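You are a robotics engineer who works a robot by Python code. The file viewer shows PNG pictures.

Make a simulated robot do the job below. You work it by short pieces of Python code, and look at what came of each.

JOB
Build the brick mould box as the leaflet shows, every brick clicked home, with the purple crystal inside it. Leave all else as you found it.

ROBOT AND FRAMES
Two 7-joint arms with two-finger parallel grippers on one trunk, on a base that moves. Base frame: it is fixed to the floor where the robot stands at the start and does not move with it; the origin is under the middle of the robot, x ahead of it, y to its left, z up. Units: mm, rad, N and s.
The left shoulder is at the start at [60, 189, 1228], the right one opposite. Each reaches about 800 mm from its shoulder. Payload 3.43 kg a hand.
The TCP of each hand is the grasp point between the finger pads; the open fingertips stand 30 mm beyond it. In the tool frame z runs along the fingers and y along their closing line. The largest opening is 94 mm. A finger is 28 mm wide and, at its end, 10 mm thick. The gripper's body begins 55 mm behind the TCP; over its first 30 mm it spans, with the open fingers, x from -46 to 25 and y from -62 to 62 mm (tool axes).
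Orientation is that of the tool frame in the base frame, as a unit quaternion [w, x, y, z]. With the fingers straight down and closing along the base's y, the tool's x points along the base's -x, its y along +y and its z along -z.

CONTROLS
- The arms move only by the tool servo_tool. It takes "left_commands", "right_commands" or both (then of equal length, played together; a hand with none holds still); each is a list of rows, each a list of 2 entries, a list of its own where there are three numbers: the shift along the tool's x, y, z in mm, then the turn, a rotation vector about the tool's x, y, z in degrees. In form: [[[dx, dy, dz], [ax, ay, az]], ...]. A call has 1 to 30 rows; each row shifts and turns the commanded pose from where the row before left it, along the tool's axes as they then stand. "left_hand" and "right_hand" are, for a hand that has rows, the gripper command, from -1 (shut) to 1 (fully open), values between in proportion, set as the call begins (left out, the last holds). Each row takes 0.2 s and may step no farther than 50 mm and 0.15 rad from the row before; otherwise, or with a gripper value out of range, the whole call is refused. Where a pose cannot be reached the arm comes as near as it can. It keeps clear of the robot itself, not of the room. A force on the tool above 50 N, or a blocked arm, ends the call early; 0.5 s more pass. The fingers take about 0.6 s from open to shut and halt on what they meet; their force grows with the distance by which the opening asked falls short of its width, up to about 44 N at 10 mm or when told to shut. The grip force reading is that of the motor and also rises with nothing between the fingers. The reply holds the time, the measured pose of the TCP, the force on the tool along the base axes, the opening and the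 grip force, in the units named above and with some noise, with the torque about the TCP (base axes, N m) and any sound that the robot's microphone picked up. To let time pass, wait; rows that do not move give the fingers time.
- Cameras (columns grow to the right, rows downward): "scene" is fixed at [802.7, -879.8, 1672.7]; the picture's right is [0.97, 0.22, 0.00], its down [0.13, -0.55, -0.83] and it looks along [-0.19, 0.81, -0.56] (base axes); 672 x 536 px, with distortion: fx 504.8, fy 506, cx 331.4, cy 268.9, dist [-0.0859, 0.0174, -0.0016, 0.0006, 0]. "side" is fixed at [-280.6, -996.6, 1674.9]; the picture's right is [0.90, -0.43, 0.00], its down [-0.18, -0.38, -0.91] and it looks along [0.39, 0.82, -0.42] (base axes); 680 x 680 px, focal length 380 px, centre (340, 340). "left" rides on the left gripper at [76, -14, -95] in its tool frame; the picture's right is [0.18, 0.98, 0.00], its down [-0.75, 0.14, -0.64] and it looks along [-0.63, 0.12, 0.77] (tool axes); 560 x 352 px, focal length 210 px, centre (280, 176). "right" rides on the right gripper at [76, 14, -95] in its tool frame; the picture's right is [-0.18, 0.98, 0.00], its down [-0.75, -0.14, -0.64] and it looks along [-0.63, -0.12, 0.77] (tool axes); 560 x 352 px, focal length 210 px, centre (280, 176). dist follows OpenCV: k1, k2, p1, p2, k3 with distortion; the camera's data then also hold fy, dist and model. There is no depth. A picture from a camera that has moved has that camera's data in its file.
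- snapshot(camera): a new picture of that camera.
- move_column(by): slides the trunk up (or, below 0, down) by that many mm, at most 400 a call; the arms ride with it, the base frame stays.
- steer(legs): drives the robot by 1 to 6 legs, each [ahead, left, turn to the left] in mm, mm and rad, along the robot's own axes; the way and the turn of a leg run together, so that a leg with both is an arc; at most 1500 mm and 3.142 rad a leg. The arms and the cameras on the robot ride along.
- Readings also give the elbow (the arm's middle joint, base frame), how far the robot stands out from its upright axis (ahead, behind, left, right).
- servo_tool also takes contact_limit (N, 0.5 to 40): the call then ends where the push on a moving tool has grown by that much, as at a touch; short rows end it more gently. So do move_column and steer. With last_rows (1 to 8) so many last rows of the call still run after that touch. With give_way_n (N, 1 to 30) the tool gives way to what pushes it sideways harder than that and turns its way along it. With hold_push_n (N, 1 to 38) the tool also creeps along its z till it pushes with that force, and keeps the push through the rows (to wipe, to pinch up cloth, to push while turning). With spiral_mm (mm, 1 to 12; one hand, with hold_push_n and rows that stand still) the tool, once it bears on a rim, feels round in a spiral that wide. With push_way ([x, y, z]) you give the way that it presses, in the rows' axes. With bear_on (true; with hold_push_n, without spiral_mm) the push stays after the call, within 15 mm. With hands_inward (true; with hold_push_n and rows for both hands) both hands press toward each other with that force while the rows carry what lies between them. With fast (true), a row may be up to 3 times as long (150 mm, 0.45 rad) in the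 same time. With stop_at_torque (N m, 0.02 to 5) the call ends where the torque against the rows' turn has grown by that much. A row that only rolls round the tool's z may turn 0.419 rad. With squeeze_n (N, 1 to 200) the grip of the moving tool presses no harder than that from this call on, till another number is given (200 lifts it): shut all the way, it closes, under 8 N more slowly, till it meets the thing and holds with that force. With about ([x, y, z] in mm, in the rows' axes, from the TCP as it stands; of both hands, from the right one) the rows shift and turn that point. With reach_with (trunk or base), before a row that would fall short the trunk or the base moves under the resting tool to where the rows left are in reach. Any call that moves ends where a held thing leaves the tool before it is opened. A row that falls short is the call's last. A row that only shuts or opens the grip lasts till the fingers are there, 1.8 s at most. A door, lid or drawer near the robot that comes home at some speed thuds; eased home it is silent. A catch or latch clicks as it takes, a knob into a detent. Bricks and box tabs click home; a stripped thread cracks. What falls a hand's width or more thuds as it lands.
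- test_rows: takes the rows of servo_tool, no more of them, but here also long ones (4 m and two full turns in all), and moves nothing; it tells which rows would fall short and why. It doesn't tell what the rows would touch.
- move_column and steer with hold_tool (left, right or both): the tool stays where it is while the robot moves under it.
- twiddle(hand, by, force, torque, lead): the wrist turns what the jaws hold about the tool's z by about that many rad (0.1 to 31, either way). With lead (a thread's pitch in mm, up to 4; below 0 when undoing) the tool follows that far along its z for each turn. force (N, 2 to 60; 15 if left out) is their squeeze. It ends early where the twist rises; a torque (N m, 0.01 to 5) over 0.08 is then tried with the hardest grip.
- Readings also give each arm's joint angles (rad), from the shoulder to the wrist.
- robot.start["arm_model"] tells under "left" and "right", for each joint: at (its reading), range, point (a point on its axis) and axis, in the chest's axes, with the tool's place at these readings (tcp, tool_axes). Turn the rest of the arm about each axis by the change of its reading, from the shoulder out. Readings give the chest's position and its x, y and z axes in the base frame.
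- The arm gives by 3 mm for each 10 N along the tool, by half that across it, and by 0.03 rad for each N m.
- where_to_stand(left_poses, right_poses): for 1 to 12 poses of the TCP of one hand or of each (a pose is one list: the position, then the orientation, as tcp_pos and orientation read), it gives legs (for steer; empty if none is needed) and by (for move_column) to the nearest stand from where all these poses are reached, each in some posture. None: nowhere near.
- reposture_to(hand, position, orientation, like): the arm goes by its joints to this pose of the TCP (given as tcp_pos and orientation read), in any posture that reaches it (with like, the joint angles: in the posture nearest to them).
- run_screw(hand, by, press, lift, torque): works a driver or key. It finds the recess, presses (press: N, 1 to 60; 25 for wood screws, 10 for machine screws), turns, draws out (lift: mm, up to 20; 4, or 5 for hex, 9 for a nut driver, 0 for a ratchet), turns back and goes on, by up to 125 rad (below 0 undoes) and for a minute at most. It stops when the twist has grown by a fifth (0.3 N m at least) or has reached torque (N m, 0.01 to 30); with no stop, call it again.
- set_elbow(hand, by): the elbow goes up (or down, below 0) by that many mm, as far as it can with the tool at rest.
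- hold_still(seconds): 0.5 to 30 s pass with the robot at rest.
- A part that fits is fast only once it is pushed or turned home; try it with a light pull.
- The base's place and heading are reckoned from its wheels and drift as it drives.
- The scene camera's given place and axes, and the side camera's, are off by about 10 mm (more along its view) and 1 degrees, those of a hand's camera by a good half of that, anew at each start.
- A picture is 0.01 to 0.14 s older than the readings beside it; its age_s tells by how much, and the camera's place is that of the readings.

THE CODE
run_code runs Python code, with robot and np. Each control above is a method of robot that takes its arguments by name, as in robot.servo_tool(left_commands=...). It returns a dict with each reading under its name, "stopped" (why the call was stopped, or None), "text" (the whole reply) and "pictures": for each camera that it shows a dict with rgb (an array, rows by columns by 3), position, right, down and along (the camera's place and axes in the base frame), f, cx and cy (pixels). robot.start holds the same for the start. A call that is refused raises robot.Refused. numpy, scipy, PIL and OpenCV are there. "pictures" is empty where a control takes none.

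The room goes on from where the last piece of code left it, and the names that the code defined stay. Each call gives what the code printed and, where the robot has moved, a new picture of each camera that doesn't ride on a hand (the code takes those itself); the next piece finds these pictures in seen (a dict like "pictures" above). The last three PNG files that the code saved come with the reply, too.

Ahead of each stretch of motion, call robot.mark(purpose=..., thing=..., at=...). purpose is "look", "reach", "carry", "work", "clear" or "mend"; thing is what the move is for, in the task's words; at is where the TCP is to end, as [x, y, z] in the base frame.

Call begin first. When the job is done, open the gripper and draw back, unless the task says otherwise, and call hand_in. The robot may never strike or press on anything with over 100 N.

Request:
begin()

```text
The code runs in /workdir/runs/start0.
clock: 0.0
left_tcp_pos: [368.5, 190.3, 1110.3]
left_orientation: [0.0, 0.0, 1.0, 0.0]
left_wrist_force: [0.2, -0.4, -0.1]
left_ft_torque: [0.0, 0.05, 0.01]
left_width: 94.0
left_grip_force: 0.1
left_joint angles: [0.007, 0.122, 0.319, 2.07, 0.0, 0.632, -0.007]
left_elbow: [179.1, 189.8, 1513.3]
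right_tcp_pos: [330.0, -113.6, 1056.0]
right_orientation: [-0.001, -0.001, 1.0, 0.0]
right_wrist_force: [-0.5, -0.5, 0.1]
right_ft_torque: [0.02, 0.04, 0.01]
right_width: 93.9
right_grip_force: 0.0
right_joint angles: [-0.269, 0.169, 0.417, 2.159, 0.0, 0.398, 0.269]
right_elbow: [198.3, -149.4, 1497.7]
trunk travel left (down, up): [-800.0, 190.0]
robot x, y, heading: [0.1, -0.7, -0.003]
stands out: [413.0, 230.0, 255.0, 269.0]
chest position: [-0.2, 0.8, 1227.7]
chest axes: [[1.0, 0.0, -0.0011], [0.0, 1.0, -0.0002], [0.0011, 0.0002, 1.0]]
at 0 s; pictures: scene, side
```

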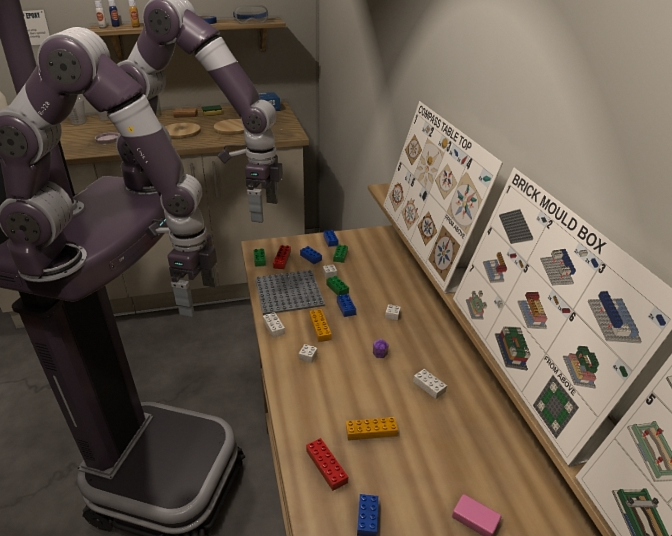

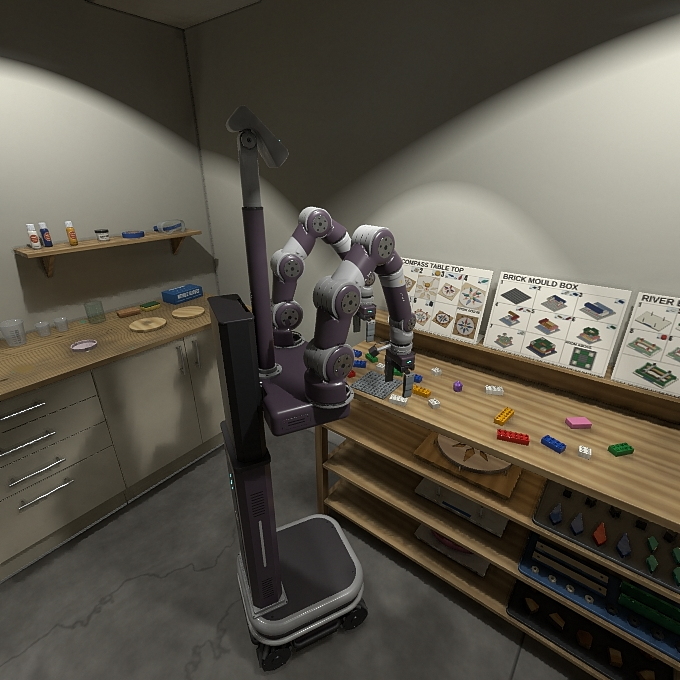

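```python
from PIL import Image
import cv2, os
print(robot.start.keys())
print(robot.start['arm_model'])
def save(rgb,name,box=None,s=1):
    im=Image.fromarray(np.asarray(rgb).astype(np.uint8))
    if box: im=im.crop(box)
    if s!=1: im=im.resize((int(im.width*s),int(im.height*s)),Image.LANCZOS)
    im.save(name)
S={}
for c in ['scene','side','left','right']:
    r=robot.snapshot(camera=c)
    S[c]=r['pictures'][c]
    print({k:v for k,v in S[c].items() if k!='rgb'})
save(S['scene']['rgb'],'a.png',(440,150,672,480),4)
save(S['left']['rgb'],'b.png',None,2)
save(S['right']['rgb'],'c.png',None,2)
print(os.getcwd(), os.listdir('.'))
```

```text
dict_keys(['stopped', 'text', 'clock', 'left_tcp_pos', 'left_orientation', 'left_wrist_force', 'left_ft_torque', 'left_width', 'left_grip_force', 'left_joint angles', 'left_elbow', 'right_tcp_pos', 'right_orientation', 'right_wrist_force', 'right_ft_torque', 'right_width', 'right_grip_force', 'right_joint angles', 'right_elbow', 'trunk travel left (down, up)', 'robot x, y, heading', 'stands out', 'chest position', 'chest axes', 'pictures', 'arm_model'])
{'left': {'at': [0.00663, 0.12235, 0.31852, 2.06944, -0.00017, 0.63146, -0.00646], 'range': [[-2.25147, 2.25147], [-0.31416, 2.70526], [-0.45379, 1.65806], [0.03491, 2.56563], [-2.86234, 2.86234], [-2.00713, 0.95993], [-3.00197, 3.00197]], 'point': [[58.8, 188.6, -99.5], [58.7, 188.6, 0.5], [77.9, 188.7, 158.1], [176.8, 189.3, 287.0], [256.0, 189.8, 237.7], [364.7, 190.5, 89.3], [364.8, 190.6, 19.3]], 'axis': [[-0.0011, -0.0002, 1.0], [-0.0065, 1.0, 0.0002], [-0.0065, 1.0, 0.0002], [-0.0065, 1.0, 0.0002], [-0.5911, -0.004, 0.8066], [-0.0065, 1.0, 0.0003], [-0.0011, -0.0003, 1.0]], 'slides': [False, False, False, False, False, False, False], 'tcp': [364.9, 190.6, -115.7], 'tool_axes':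 [[-1.0, 0.0, -0.0011], [0.0, 1.0, 0.0003], [0.0011, 0.0003, -1.0]]}, 'right': {'at': [-0.26948, 0.1693, 0.41644, 2.15845, 0.0, 0.39724, 0.26948], 'range': [[-2.25147, 2.25147], [-0.31416, 2.70526], [-0.45379, 1.65806], [0.03491, 2.56563], [-2.86234, 2.86234], [-2.00713, 0.95993], [-3.00197, 3.00197]], 'point': [[58.8, -189.1, -99.6], [58.7, -189.1, 0.4], [84.3, -182.0, 156.9], [196.6, -151.0, 270.2], [259.8, -133.5, 203.9], [328.6, -114.5, 34.3], [328.7, -114.5, -35.7]], 'axis': [[0.0011, 0.0002, -1.0], [-0.2663, 0.9639, -0.0001], [-0.2663, 0.9639, -0.0001], [-0.2663, 0.9639, -0.0001], [0.3739, 0.1032, -0.9217], [-0.2663, 0.9639, -0.0001], [0.0011, 0.0002, -1.0]], 'slides': [False, False, False, False, False, False, False], 'tcp': [328.8, -114.5, -170.7], 'tool_axes': [[-1.0, -0.0001, -0.0011], [-0.0001, 1.0, 0.0002], [0.0011, 0.0002, -1.0]]}}
{'position': array([ 802.7, -879.8, 1672.7]), 'right': array([0.9746, 0.2241, 0.    ]), 'down': array([ 0.1256, -0.5463, -0.8281]), 'along': array([-0.1856,  0.8071, -0.5605]), 'f': 504.8, 'cx': 331.4, 'cy': 268.9, 'fy': 506.0, 'dist': array([-0.0859,  0.0174, -0.0016,  0.0006,  0.    ]), 'model': 'radial', 'age_s': 0.014}
{'position': array([-280.6, -996.6, 1674.9]), 'right': array([ 0.9048, -0.4258,  0.    ]), 'down': array([-0.1768, -0.3758, -0.9097]), 'along': array([ 0.3874,  0.8231, -0.4153]), 'f': 380.4, 'cx': 340.0, 'cy': 340.0, 'age_s': 0.023}
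{'position': array([ 290.6,  177.8, 1205.7]), 'right': array([-0.1834,  0.983 ,  0.0012]), 'down': array([0.7547, 0.14  , 0.6409]), 'along': array([ 0.6299,  0.1184, -0.7676]), 'f': 209.8, 'cx': 280.0, 'cy': 176.0, 'age_s': 0.031}
{'position': array([ 256.3,  -97.9, 1150.1]), 'right': array([0.1843, 0.9828, 0.001 ]), 'down': array([ 0.7535, -0.1419,  0.642 ]), 'along': array([ 0.6311, -0.1176, -0.7667]), 'f': 209.8, 'cx': 280.0, 'cy': 176.0, 'age_s': 0.041}
/workdir/runs/start0 ['now.json', '.link', '.new', 'a.png', '.mark', 'c.png', '.shown', 'printed.txt', 'pics', 'b.png']
at 0 s; pictures: a.png, b.png, c.png
```

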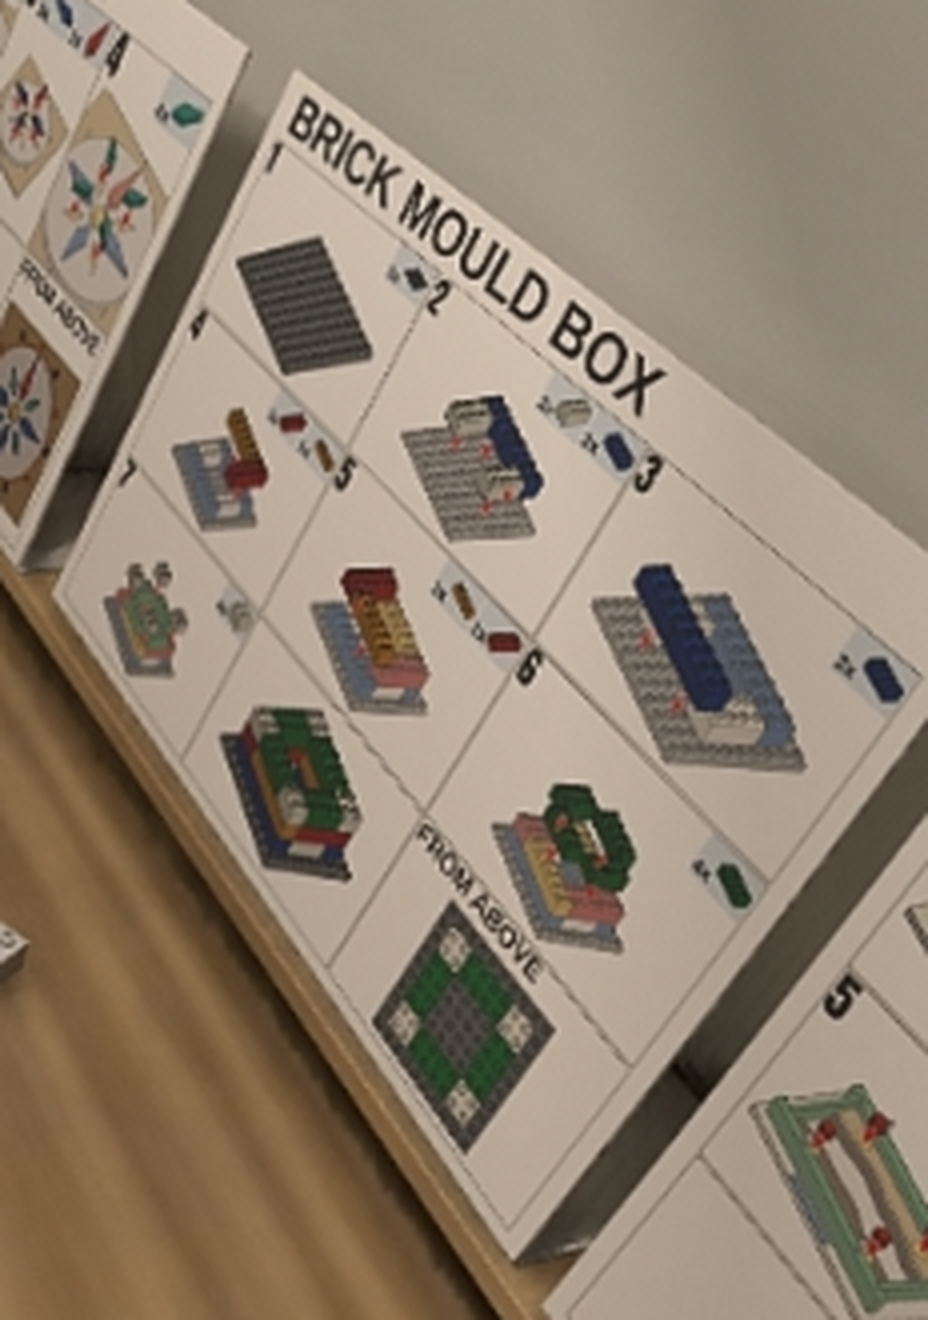

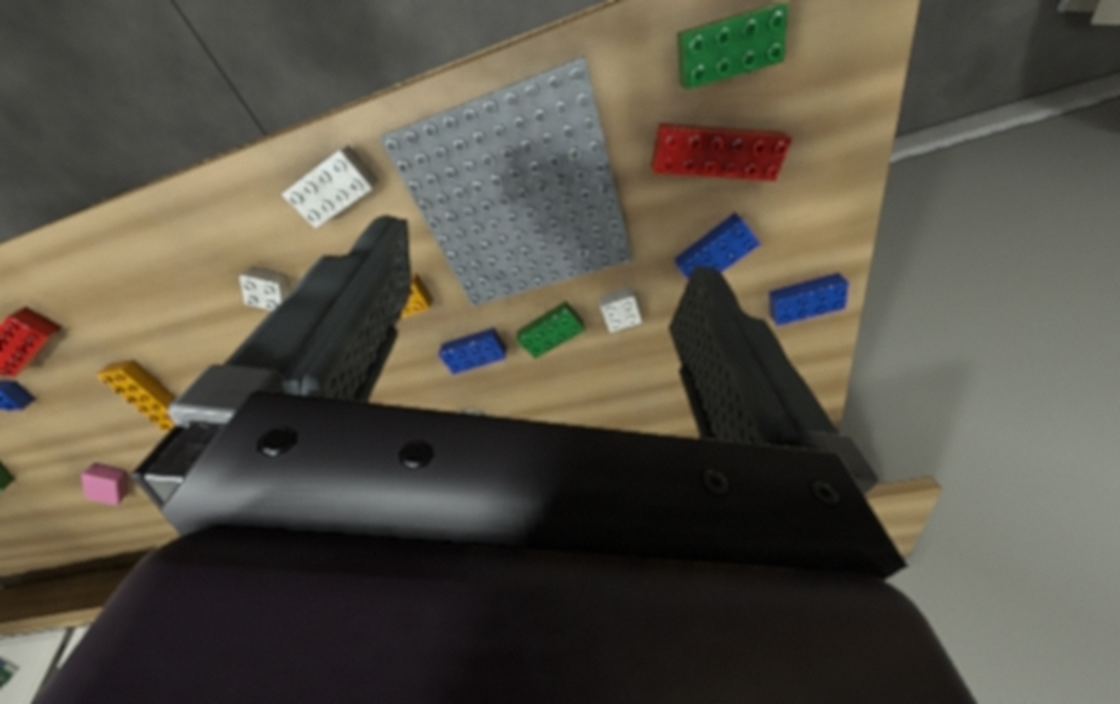

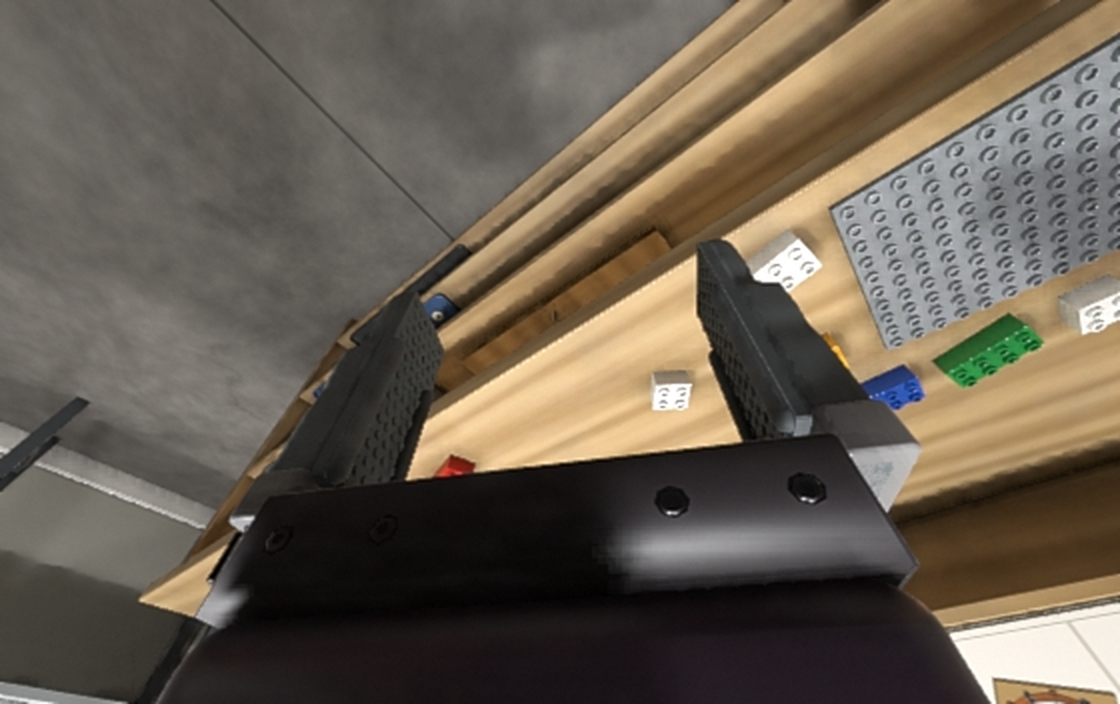

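```python
def avg(c,n=8):
    acc=None
    for i in range(n):
        p=robot.snapshot(camera=c)['pictures'][c]
        acc=p['rgb'].astype(np.float32) if acc is None else acc+p['rgb']
    p=dict(p); p['rgb']=acc/n
    return p
A={c:avg(c,10) for c in ['scene','side','left','right']}
def rect(img,quad,W,H):
    M=cv2.getPerspectiveTransform(np.float32([[0,0],[W,0],[W,H],[0,H]]),np.float32(quad))
    return np.clip(cv2.warpPerspective(img,M,(W,H),flags=cv2.INTER_CUBIC|cv2.WARP_INVERSE_MAP),0,255)
q=[[440+296/4,150+70/4],[440+985/4,150+595/4],[440+515/4,150+1262/4],[440+52/4,150+595/4]]
save(rect(A['scene']['rgb'],q,1400,1000),'a.png')
save(A['side']['rgb'],'b.png',(470,255,650,395),7)
save(A['scene']['rgb'],'c.png',(230,210,520,536),4)
print(robot.hold_still.__doc__)
```

```text
None
at 0 s; pictures: a.png, b.png, c.png
```

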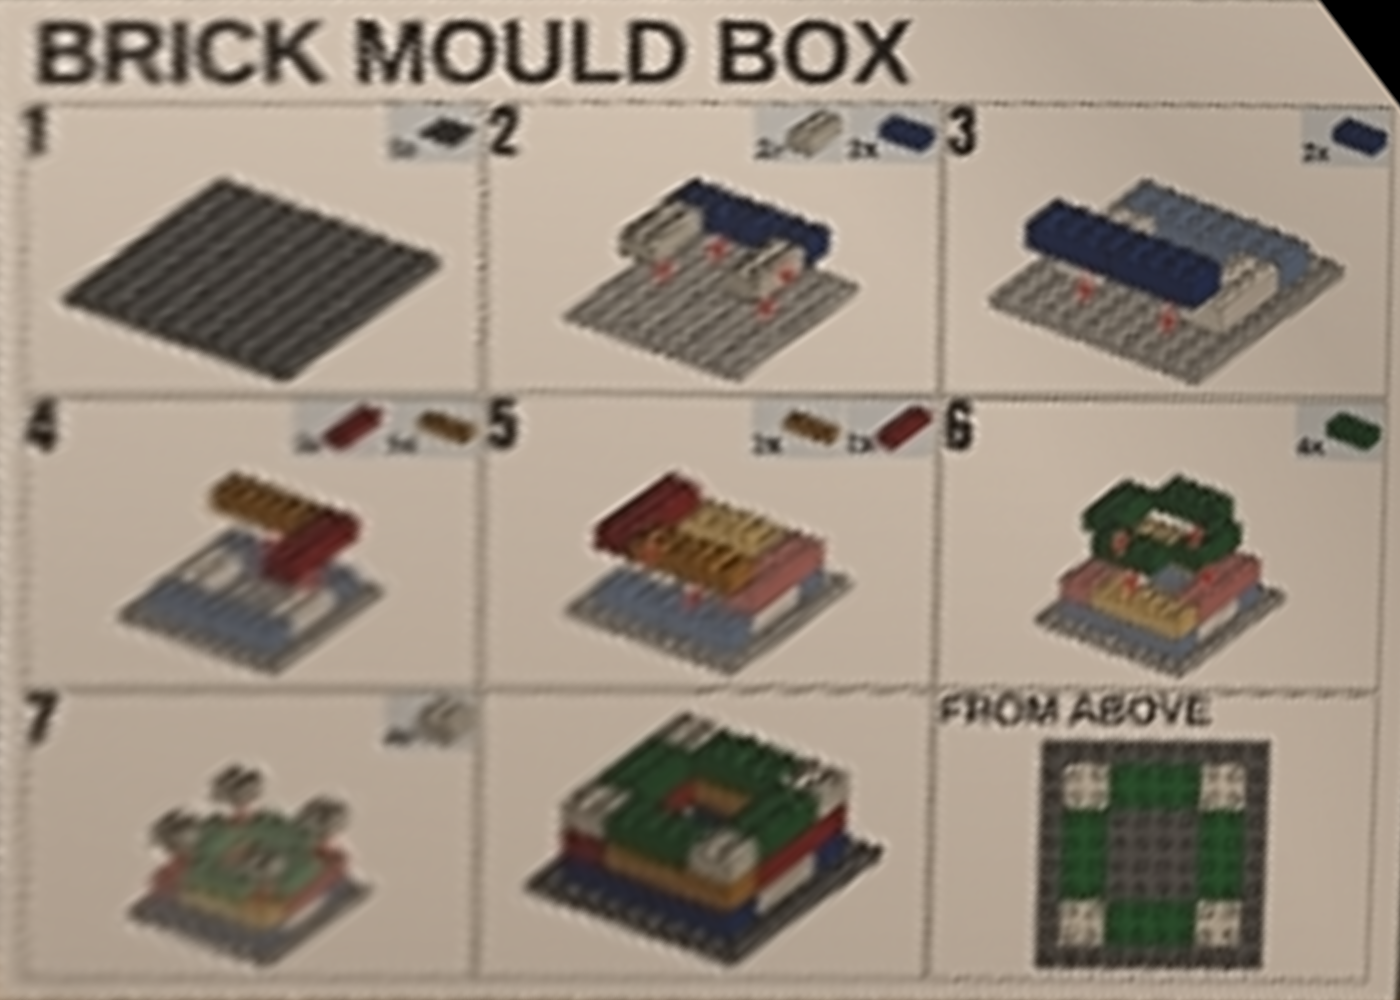

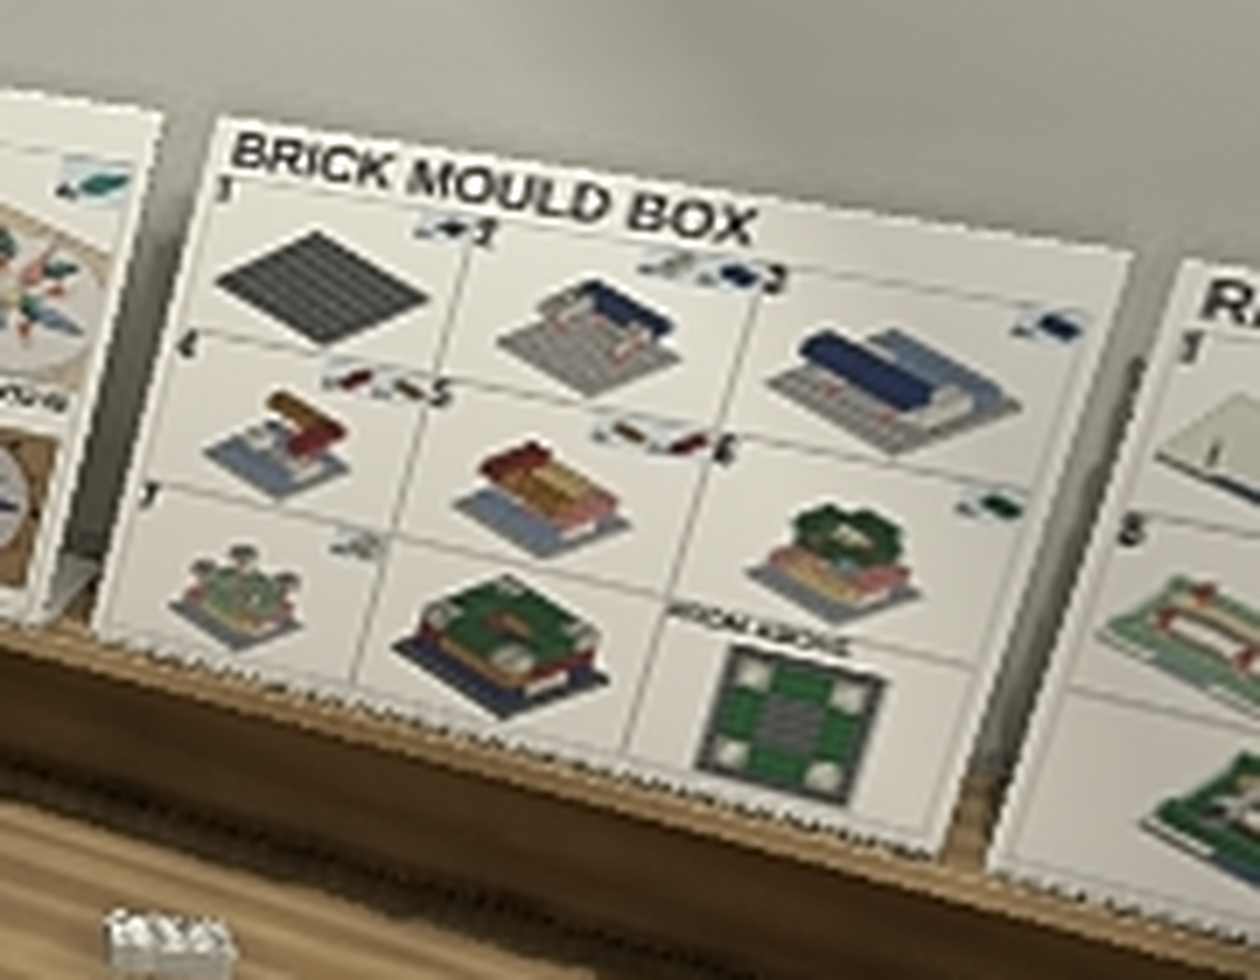

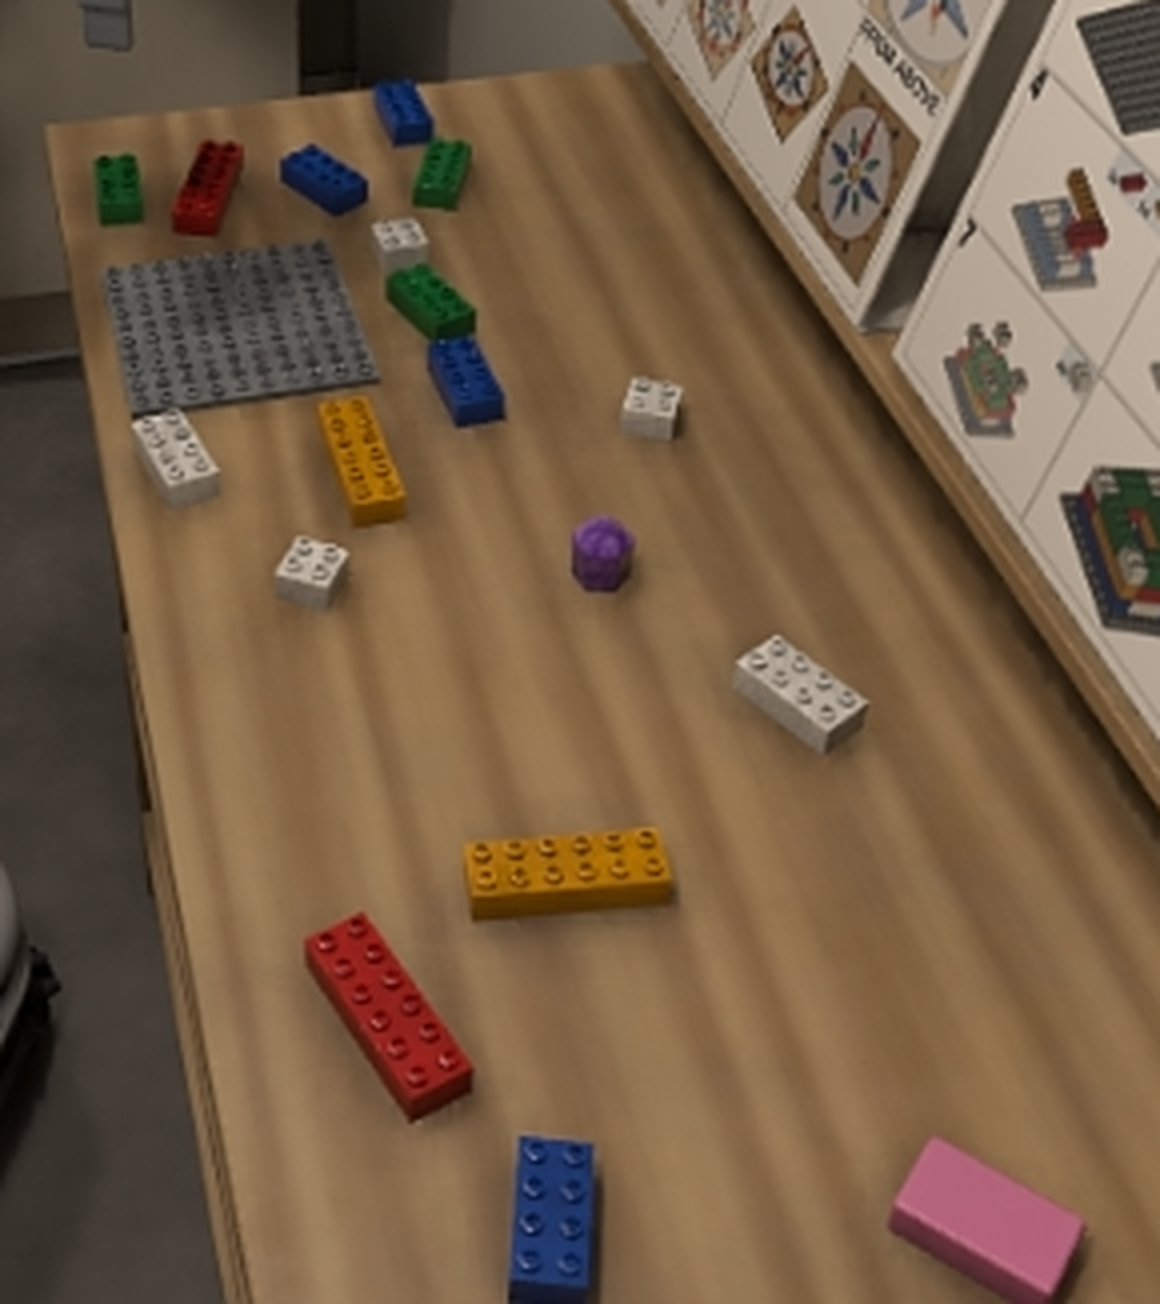

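```python
from scipy.spatial.transform import Rotation as Rot
from scipy.optimize import least_squares
def camR(p): return np.array([p['right'],p['down'],p['along']],float)
def proj(p,X):
    X=np.atleast_2d(np.asarray(X,float)); c=(X-p['position'])@camR(p).T
    x=c[:,0]/c[:,2]; y=c[:,1]/c[:,2]
    if 'dist' in p:
        k1,k2,p1,p2,k3=p['dist']; r2=x*x+y*y; d=1+k1*r2+k2*r2**2+k3*r2**3
        x,y=x*d+2*p1*x*y+p2*(r2+2*x*x), y*d+p1*(r2+2*y*y)+2*p2*x*y
    return np.stack([p['f']*x+p['cx'],p.get('fy',p['f'])*y+p['cy']],1)
def ray(p,uv):
    uv=np.atleast_2d(np.asarray(uv,float))
    if 'dist' in p:
        K=np.array([[p['f'],0,p['cx']],[0,p['fy'],p['cy']],[0,0,1]])
        n=cv2.undistortPoints(uv.reshape(-1,1,2),K,np.array(p['dist'])).reshape(-1,2)
    else: n=(uv-[p['cx'],p['cy']])/p['f']
    d=np.c_[n,np.ones(len(n))]@camR(p)
    return d/np.linalg.norm(d,axis=1,keepdims=True)
def hit(p,uv,z):
    d=ray(p,uv); t=(z-p['position'][2])/d[:,2]
    return p['position']+d*t[:,None]
def tri(obs):
    M=np.zeros((3,3)); b=np.zeros(3)
    for p,uv in obs:
        d=ray(p,uv)[0]; Q=np.eye(3)-np.outer(d,d); M+=Q; b+=Q@p['position']
    return np.linalg.solve(M,b)
L=np.array([[384,135],[584,57],[632,260],[475,305]])/2
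Sc=np.array([[131,412],[105,268],[326,241],[379,380]])/4+[230,210]
for i in range(4): print(tri([(A['left'],L[i]),(A['scene'],Sc[i])]))
print(tri([(A['left'],L[0]),(A['right'],[831/2,207/2])]),tri([(A['left'],L[3]),(A['right'],[889/2,349/2])]))
def topdown(p,z,x0,x1,y0,y1,s):
    # picture: up = +x, left = +y
    xs=np.arange(x1,x0,-1/s); ys=np.arange(y1,y0,-1/s)
    X,Y=np.meshgrid(xs,ys,indexing='ij')
    P=np.stack([X.ravel(),Y.ravel(),np.full(X.size,z)],1)
    uv=proj(p,P).reshape(X.shape+(2,)).astype(np.float32)
    bad=((P-p['position'])@p['along']<1).reshape(X.shape); uv[bad]=-10
    return np.clip(cv2.remap(np.float32(p['rgb']),uv[...,0]-0.5,uv[...,1]-0.5,cv2.INTER_CUBIC),0,255)
save(A['side']['rgb'],'b.png',(330,330,680,500),4)
save(A['left']['rgb'],'c.png',(120,0,460,200),4)
```

```text
[398.34352788  62.40816369 851.30175628]
[325.30656175 204.41127655 854.91481759]
[469.69035564 284.74494012 844.09368445]
[546.47076529 138.54514196 843.89202279]
[391.91113277  63.95079156 867.82392937] [528.60796376 137.82172632 871.01522031]
at 0 s; pictures: b.png, c.png
```

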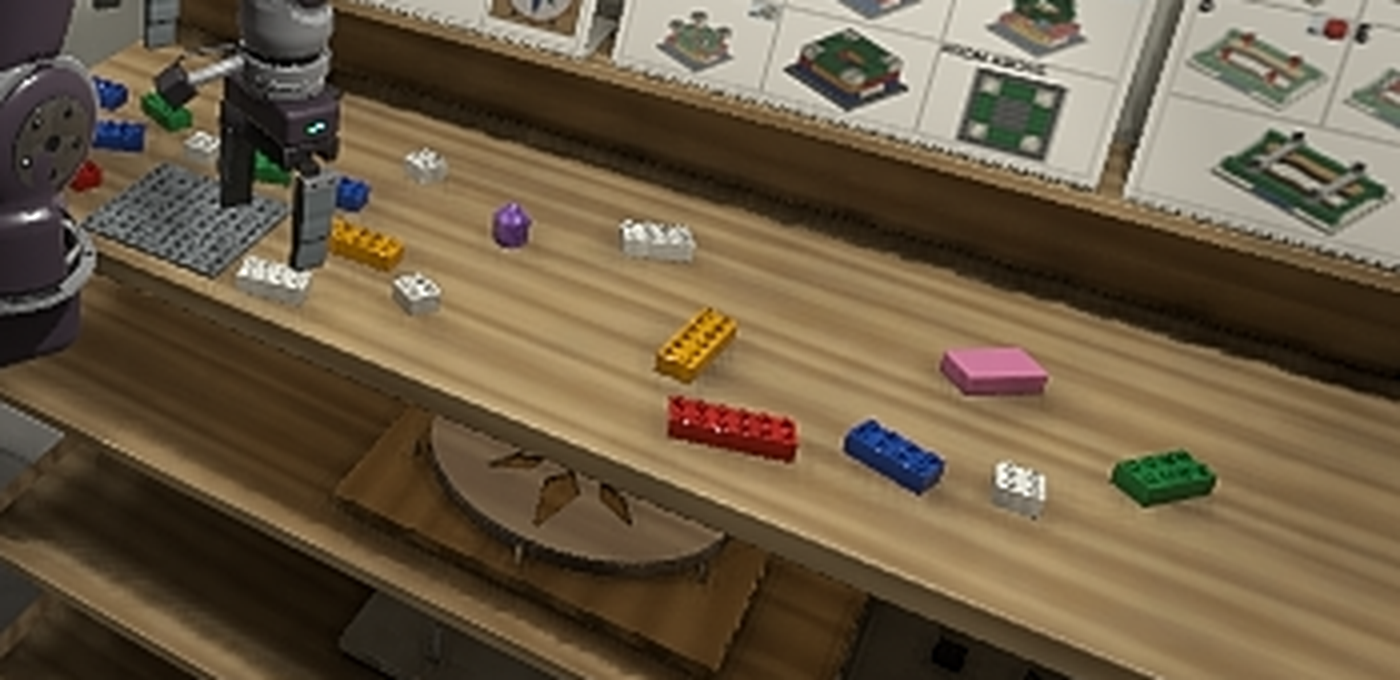

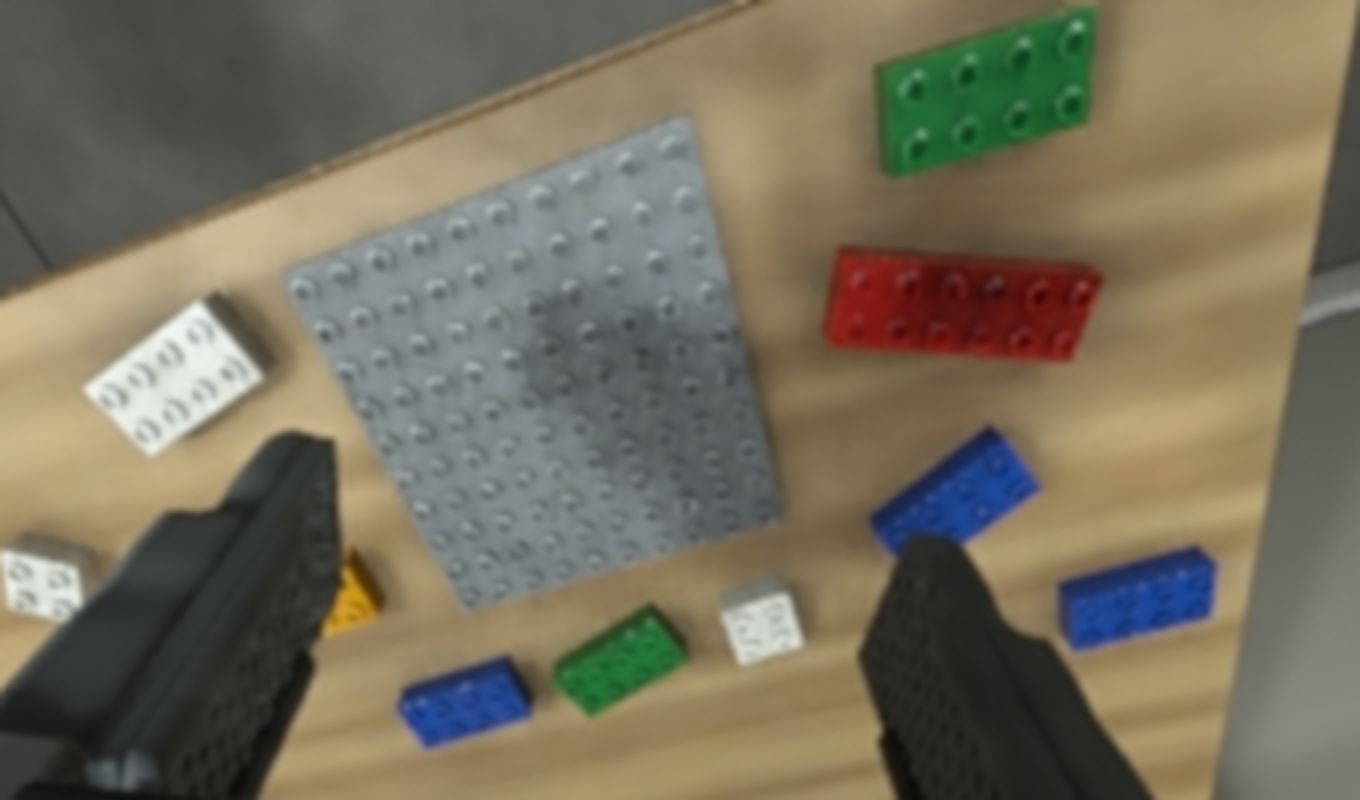

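```python
from PIL import ImageDraw
def gridded(img,x0,x1,y0,y1,s,step=100):
    im=Image.fromarray(img.astype(np.uint8)); d=ImageDraw.Draw(im)
    for x in range(int(np.ceil(x0/step))*step,int(x1),step):
        d.line([(0,(x1-x)*s),(im.width,(x1-x)*s)],fill=(255,255,0),width=1); d.text((2,(x1-x)*s),str(x),fill=(255,255,255))
    for y in range(int(np.ceil(y0/step))*step,int(y1),step):
        d.line([((y1-y)*s,0),((y1-y)*s,im.height)],fill=(255,255,0),width=1); d.text(((y1-y)*s+2,2),str(y),fill=(255,255,255))
    return np.array(im)
for c,n in [('scene','a.png'),('side','b.png'),('left','c.png')]:
    save(gridded(topdown(A[c],875,150,1150,-850,550,1),150,1150,-850,550,1),n)
```

```text
at 0 s; pictures: a.png, b.png, c.png
```

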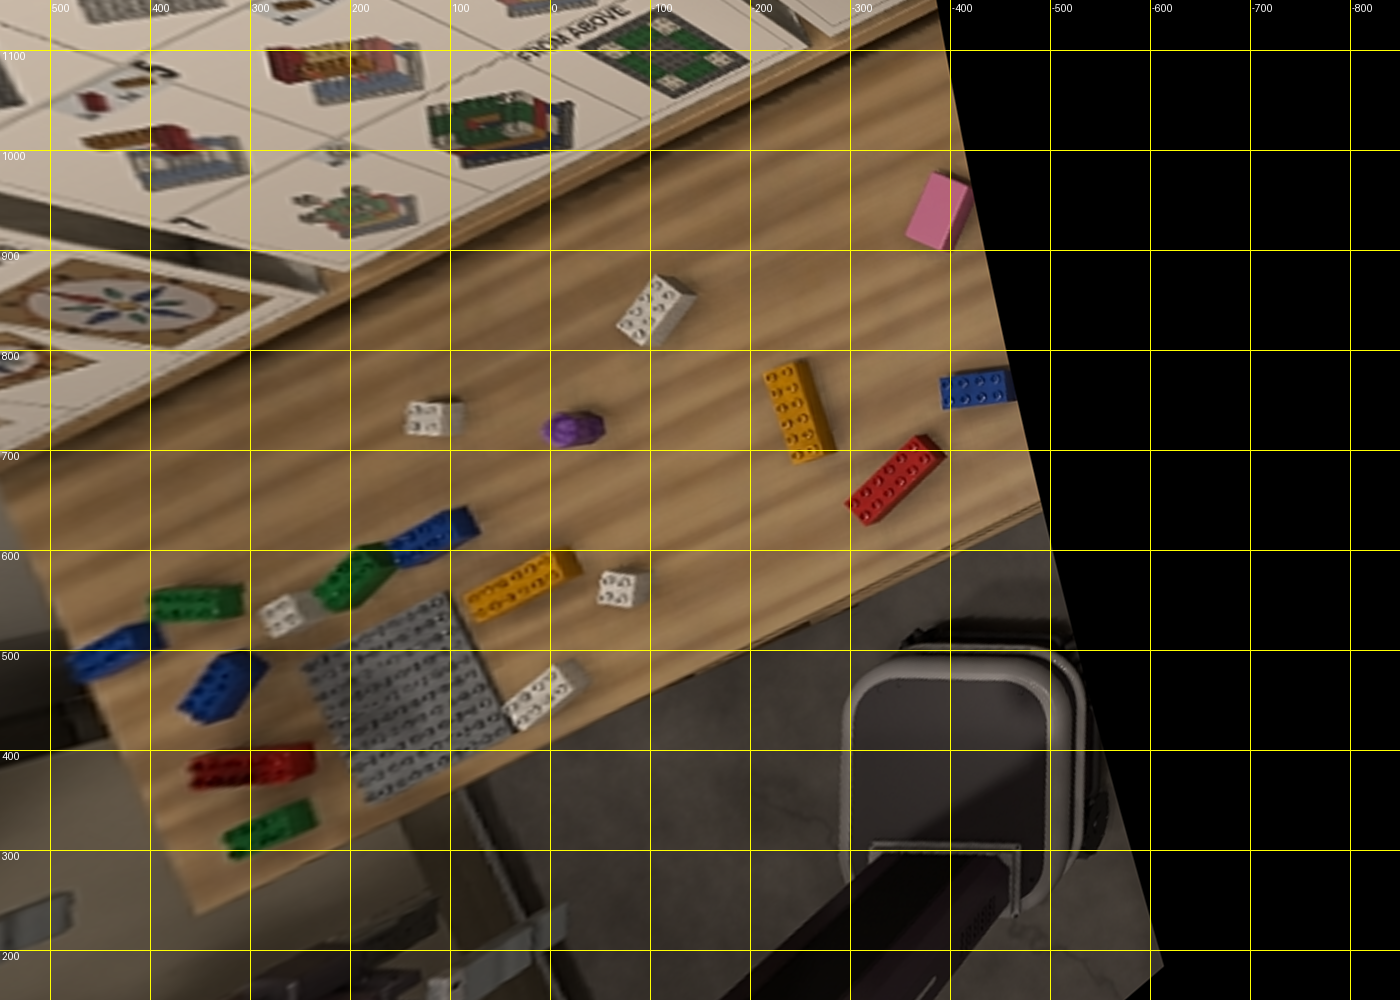

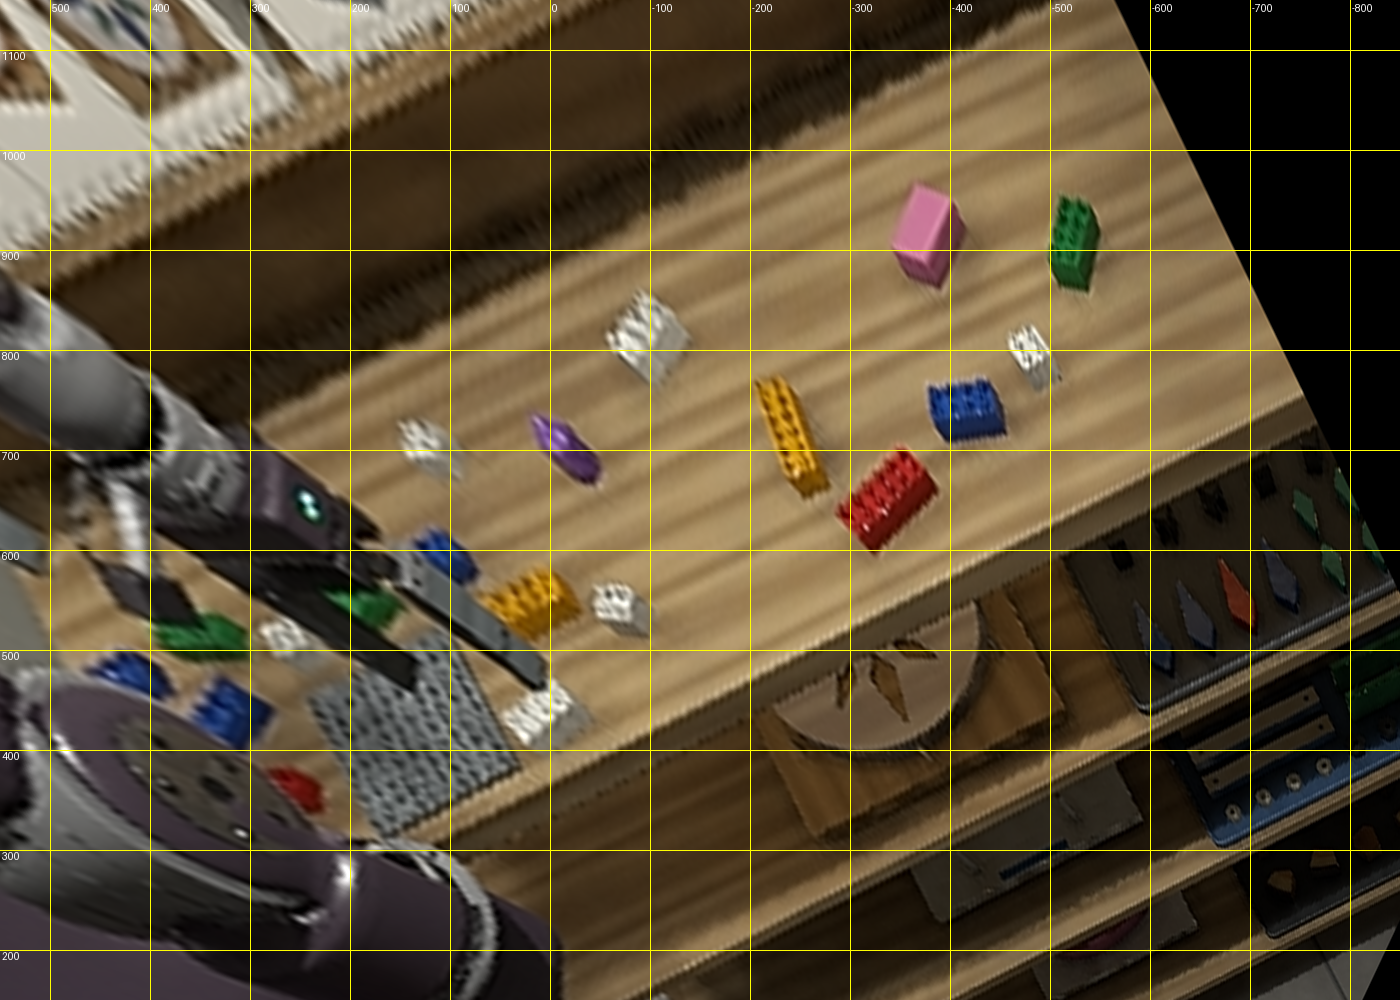

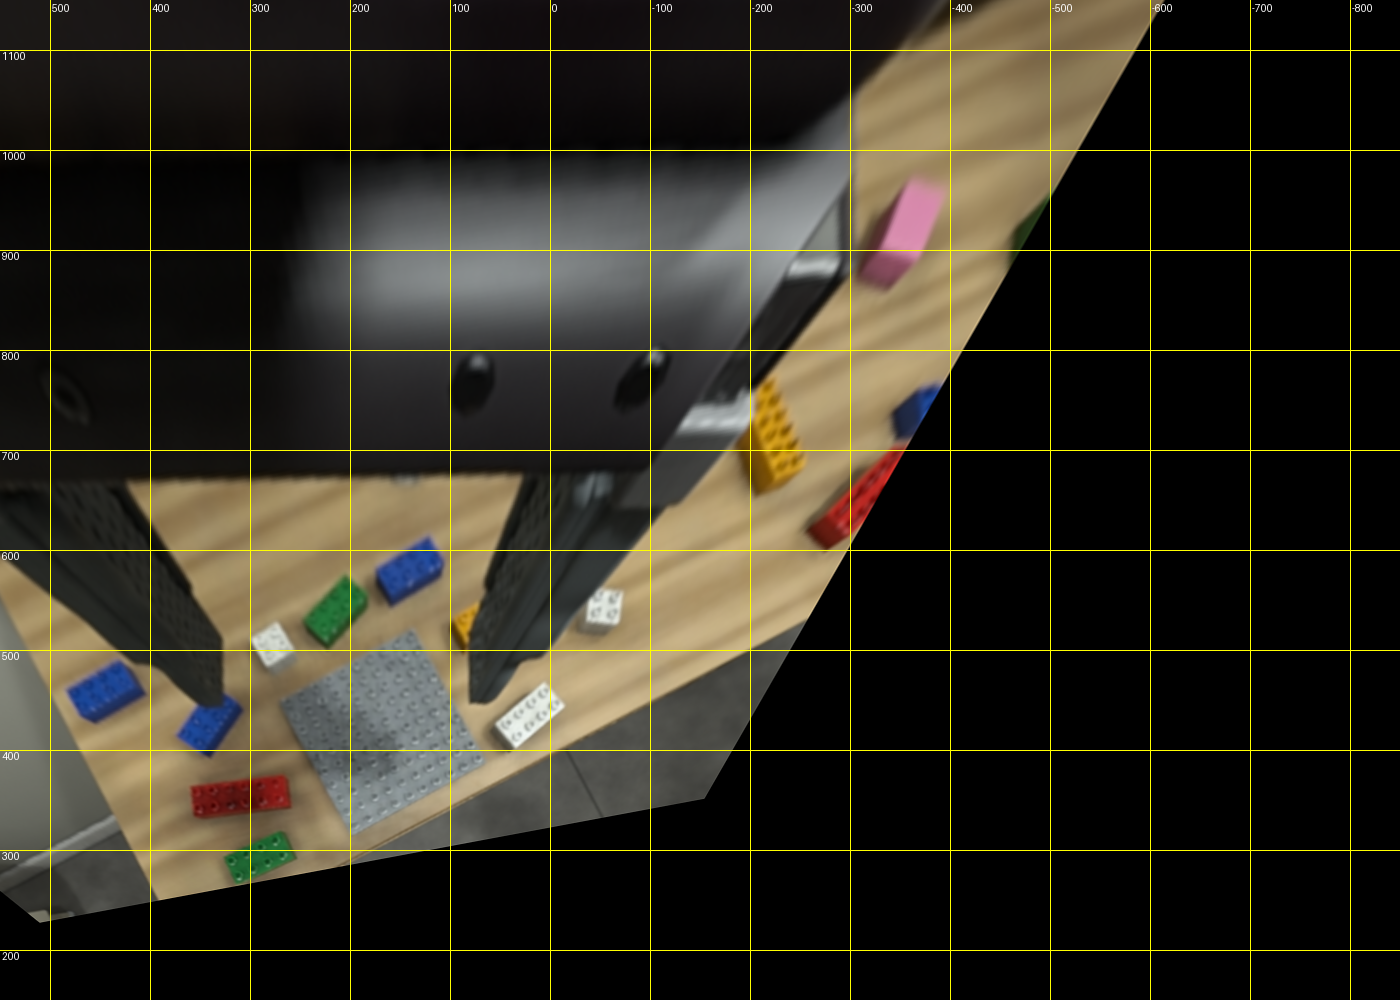

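```python
# top-face corner picks (continuous px)
def sc(pts): return np.array(pts,float)/4+[230,210]
def lf(pts): return np.array(pts,float)/4+[120,0]
def sd(pts): return np.array(pts,float)/4+[330,330]
save(A['right']['rgb'],'a.png',(300,0,560,220),5)
save(A['scene']['rgb'],'b.png',(240,222,420,370),7)
save(A['side']['rgb'],'c.png',(470,390,650,470),8)
```

```text
at 0 s; pictures: a.png, b.png, c.png
```

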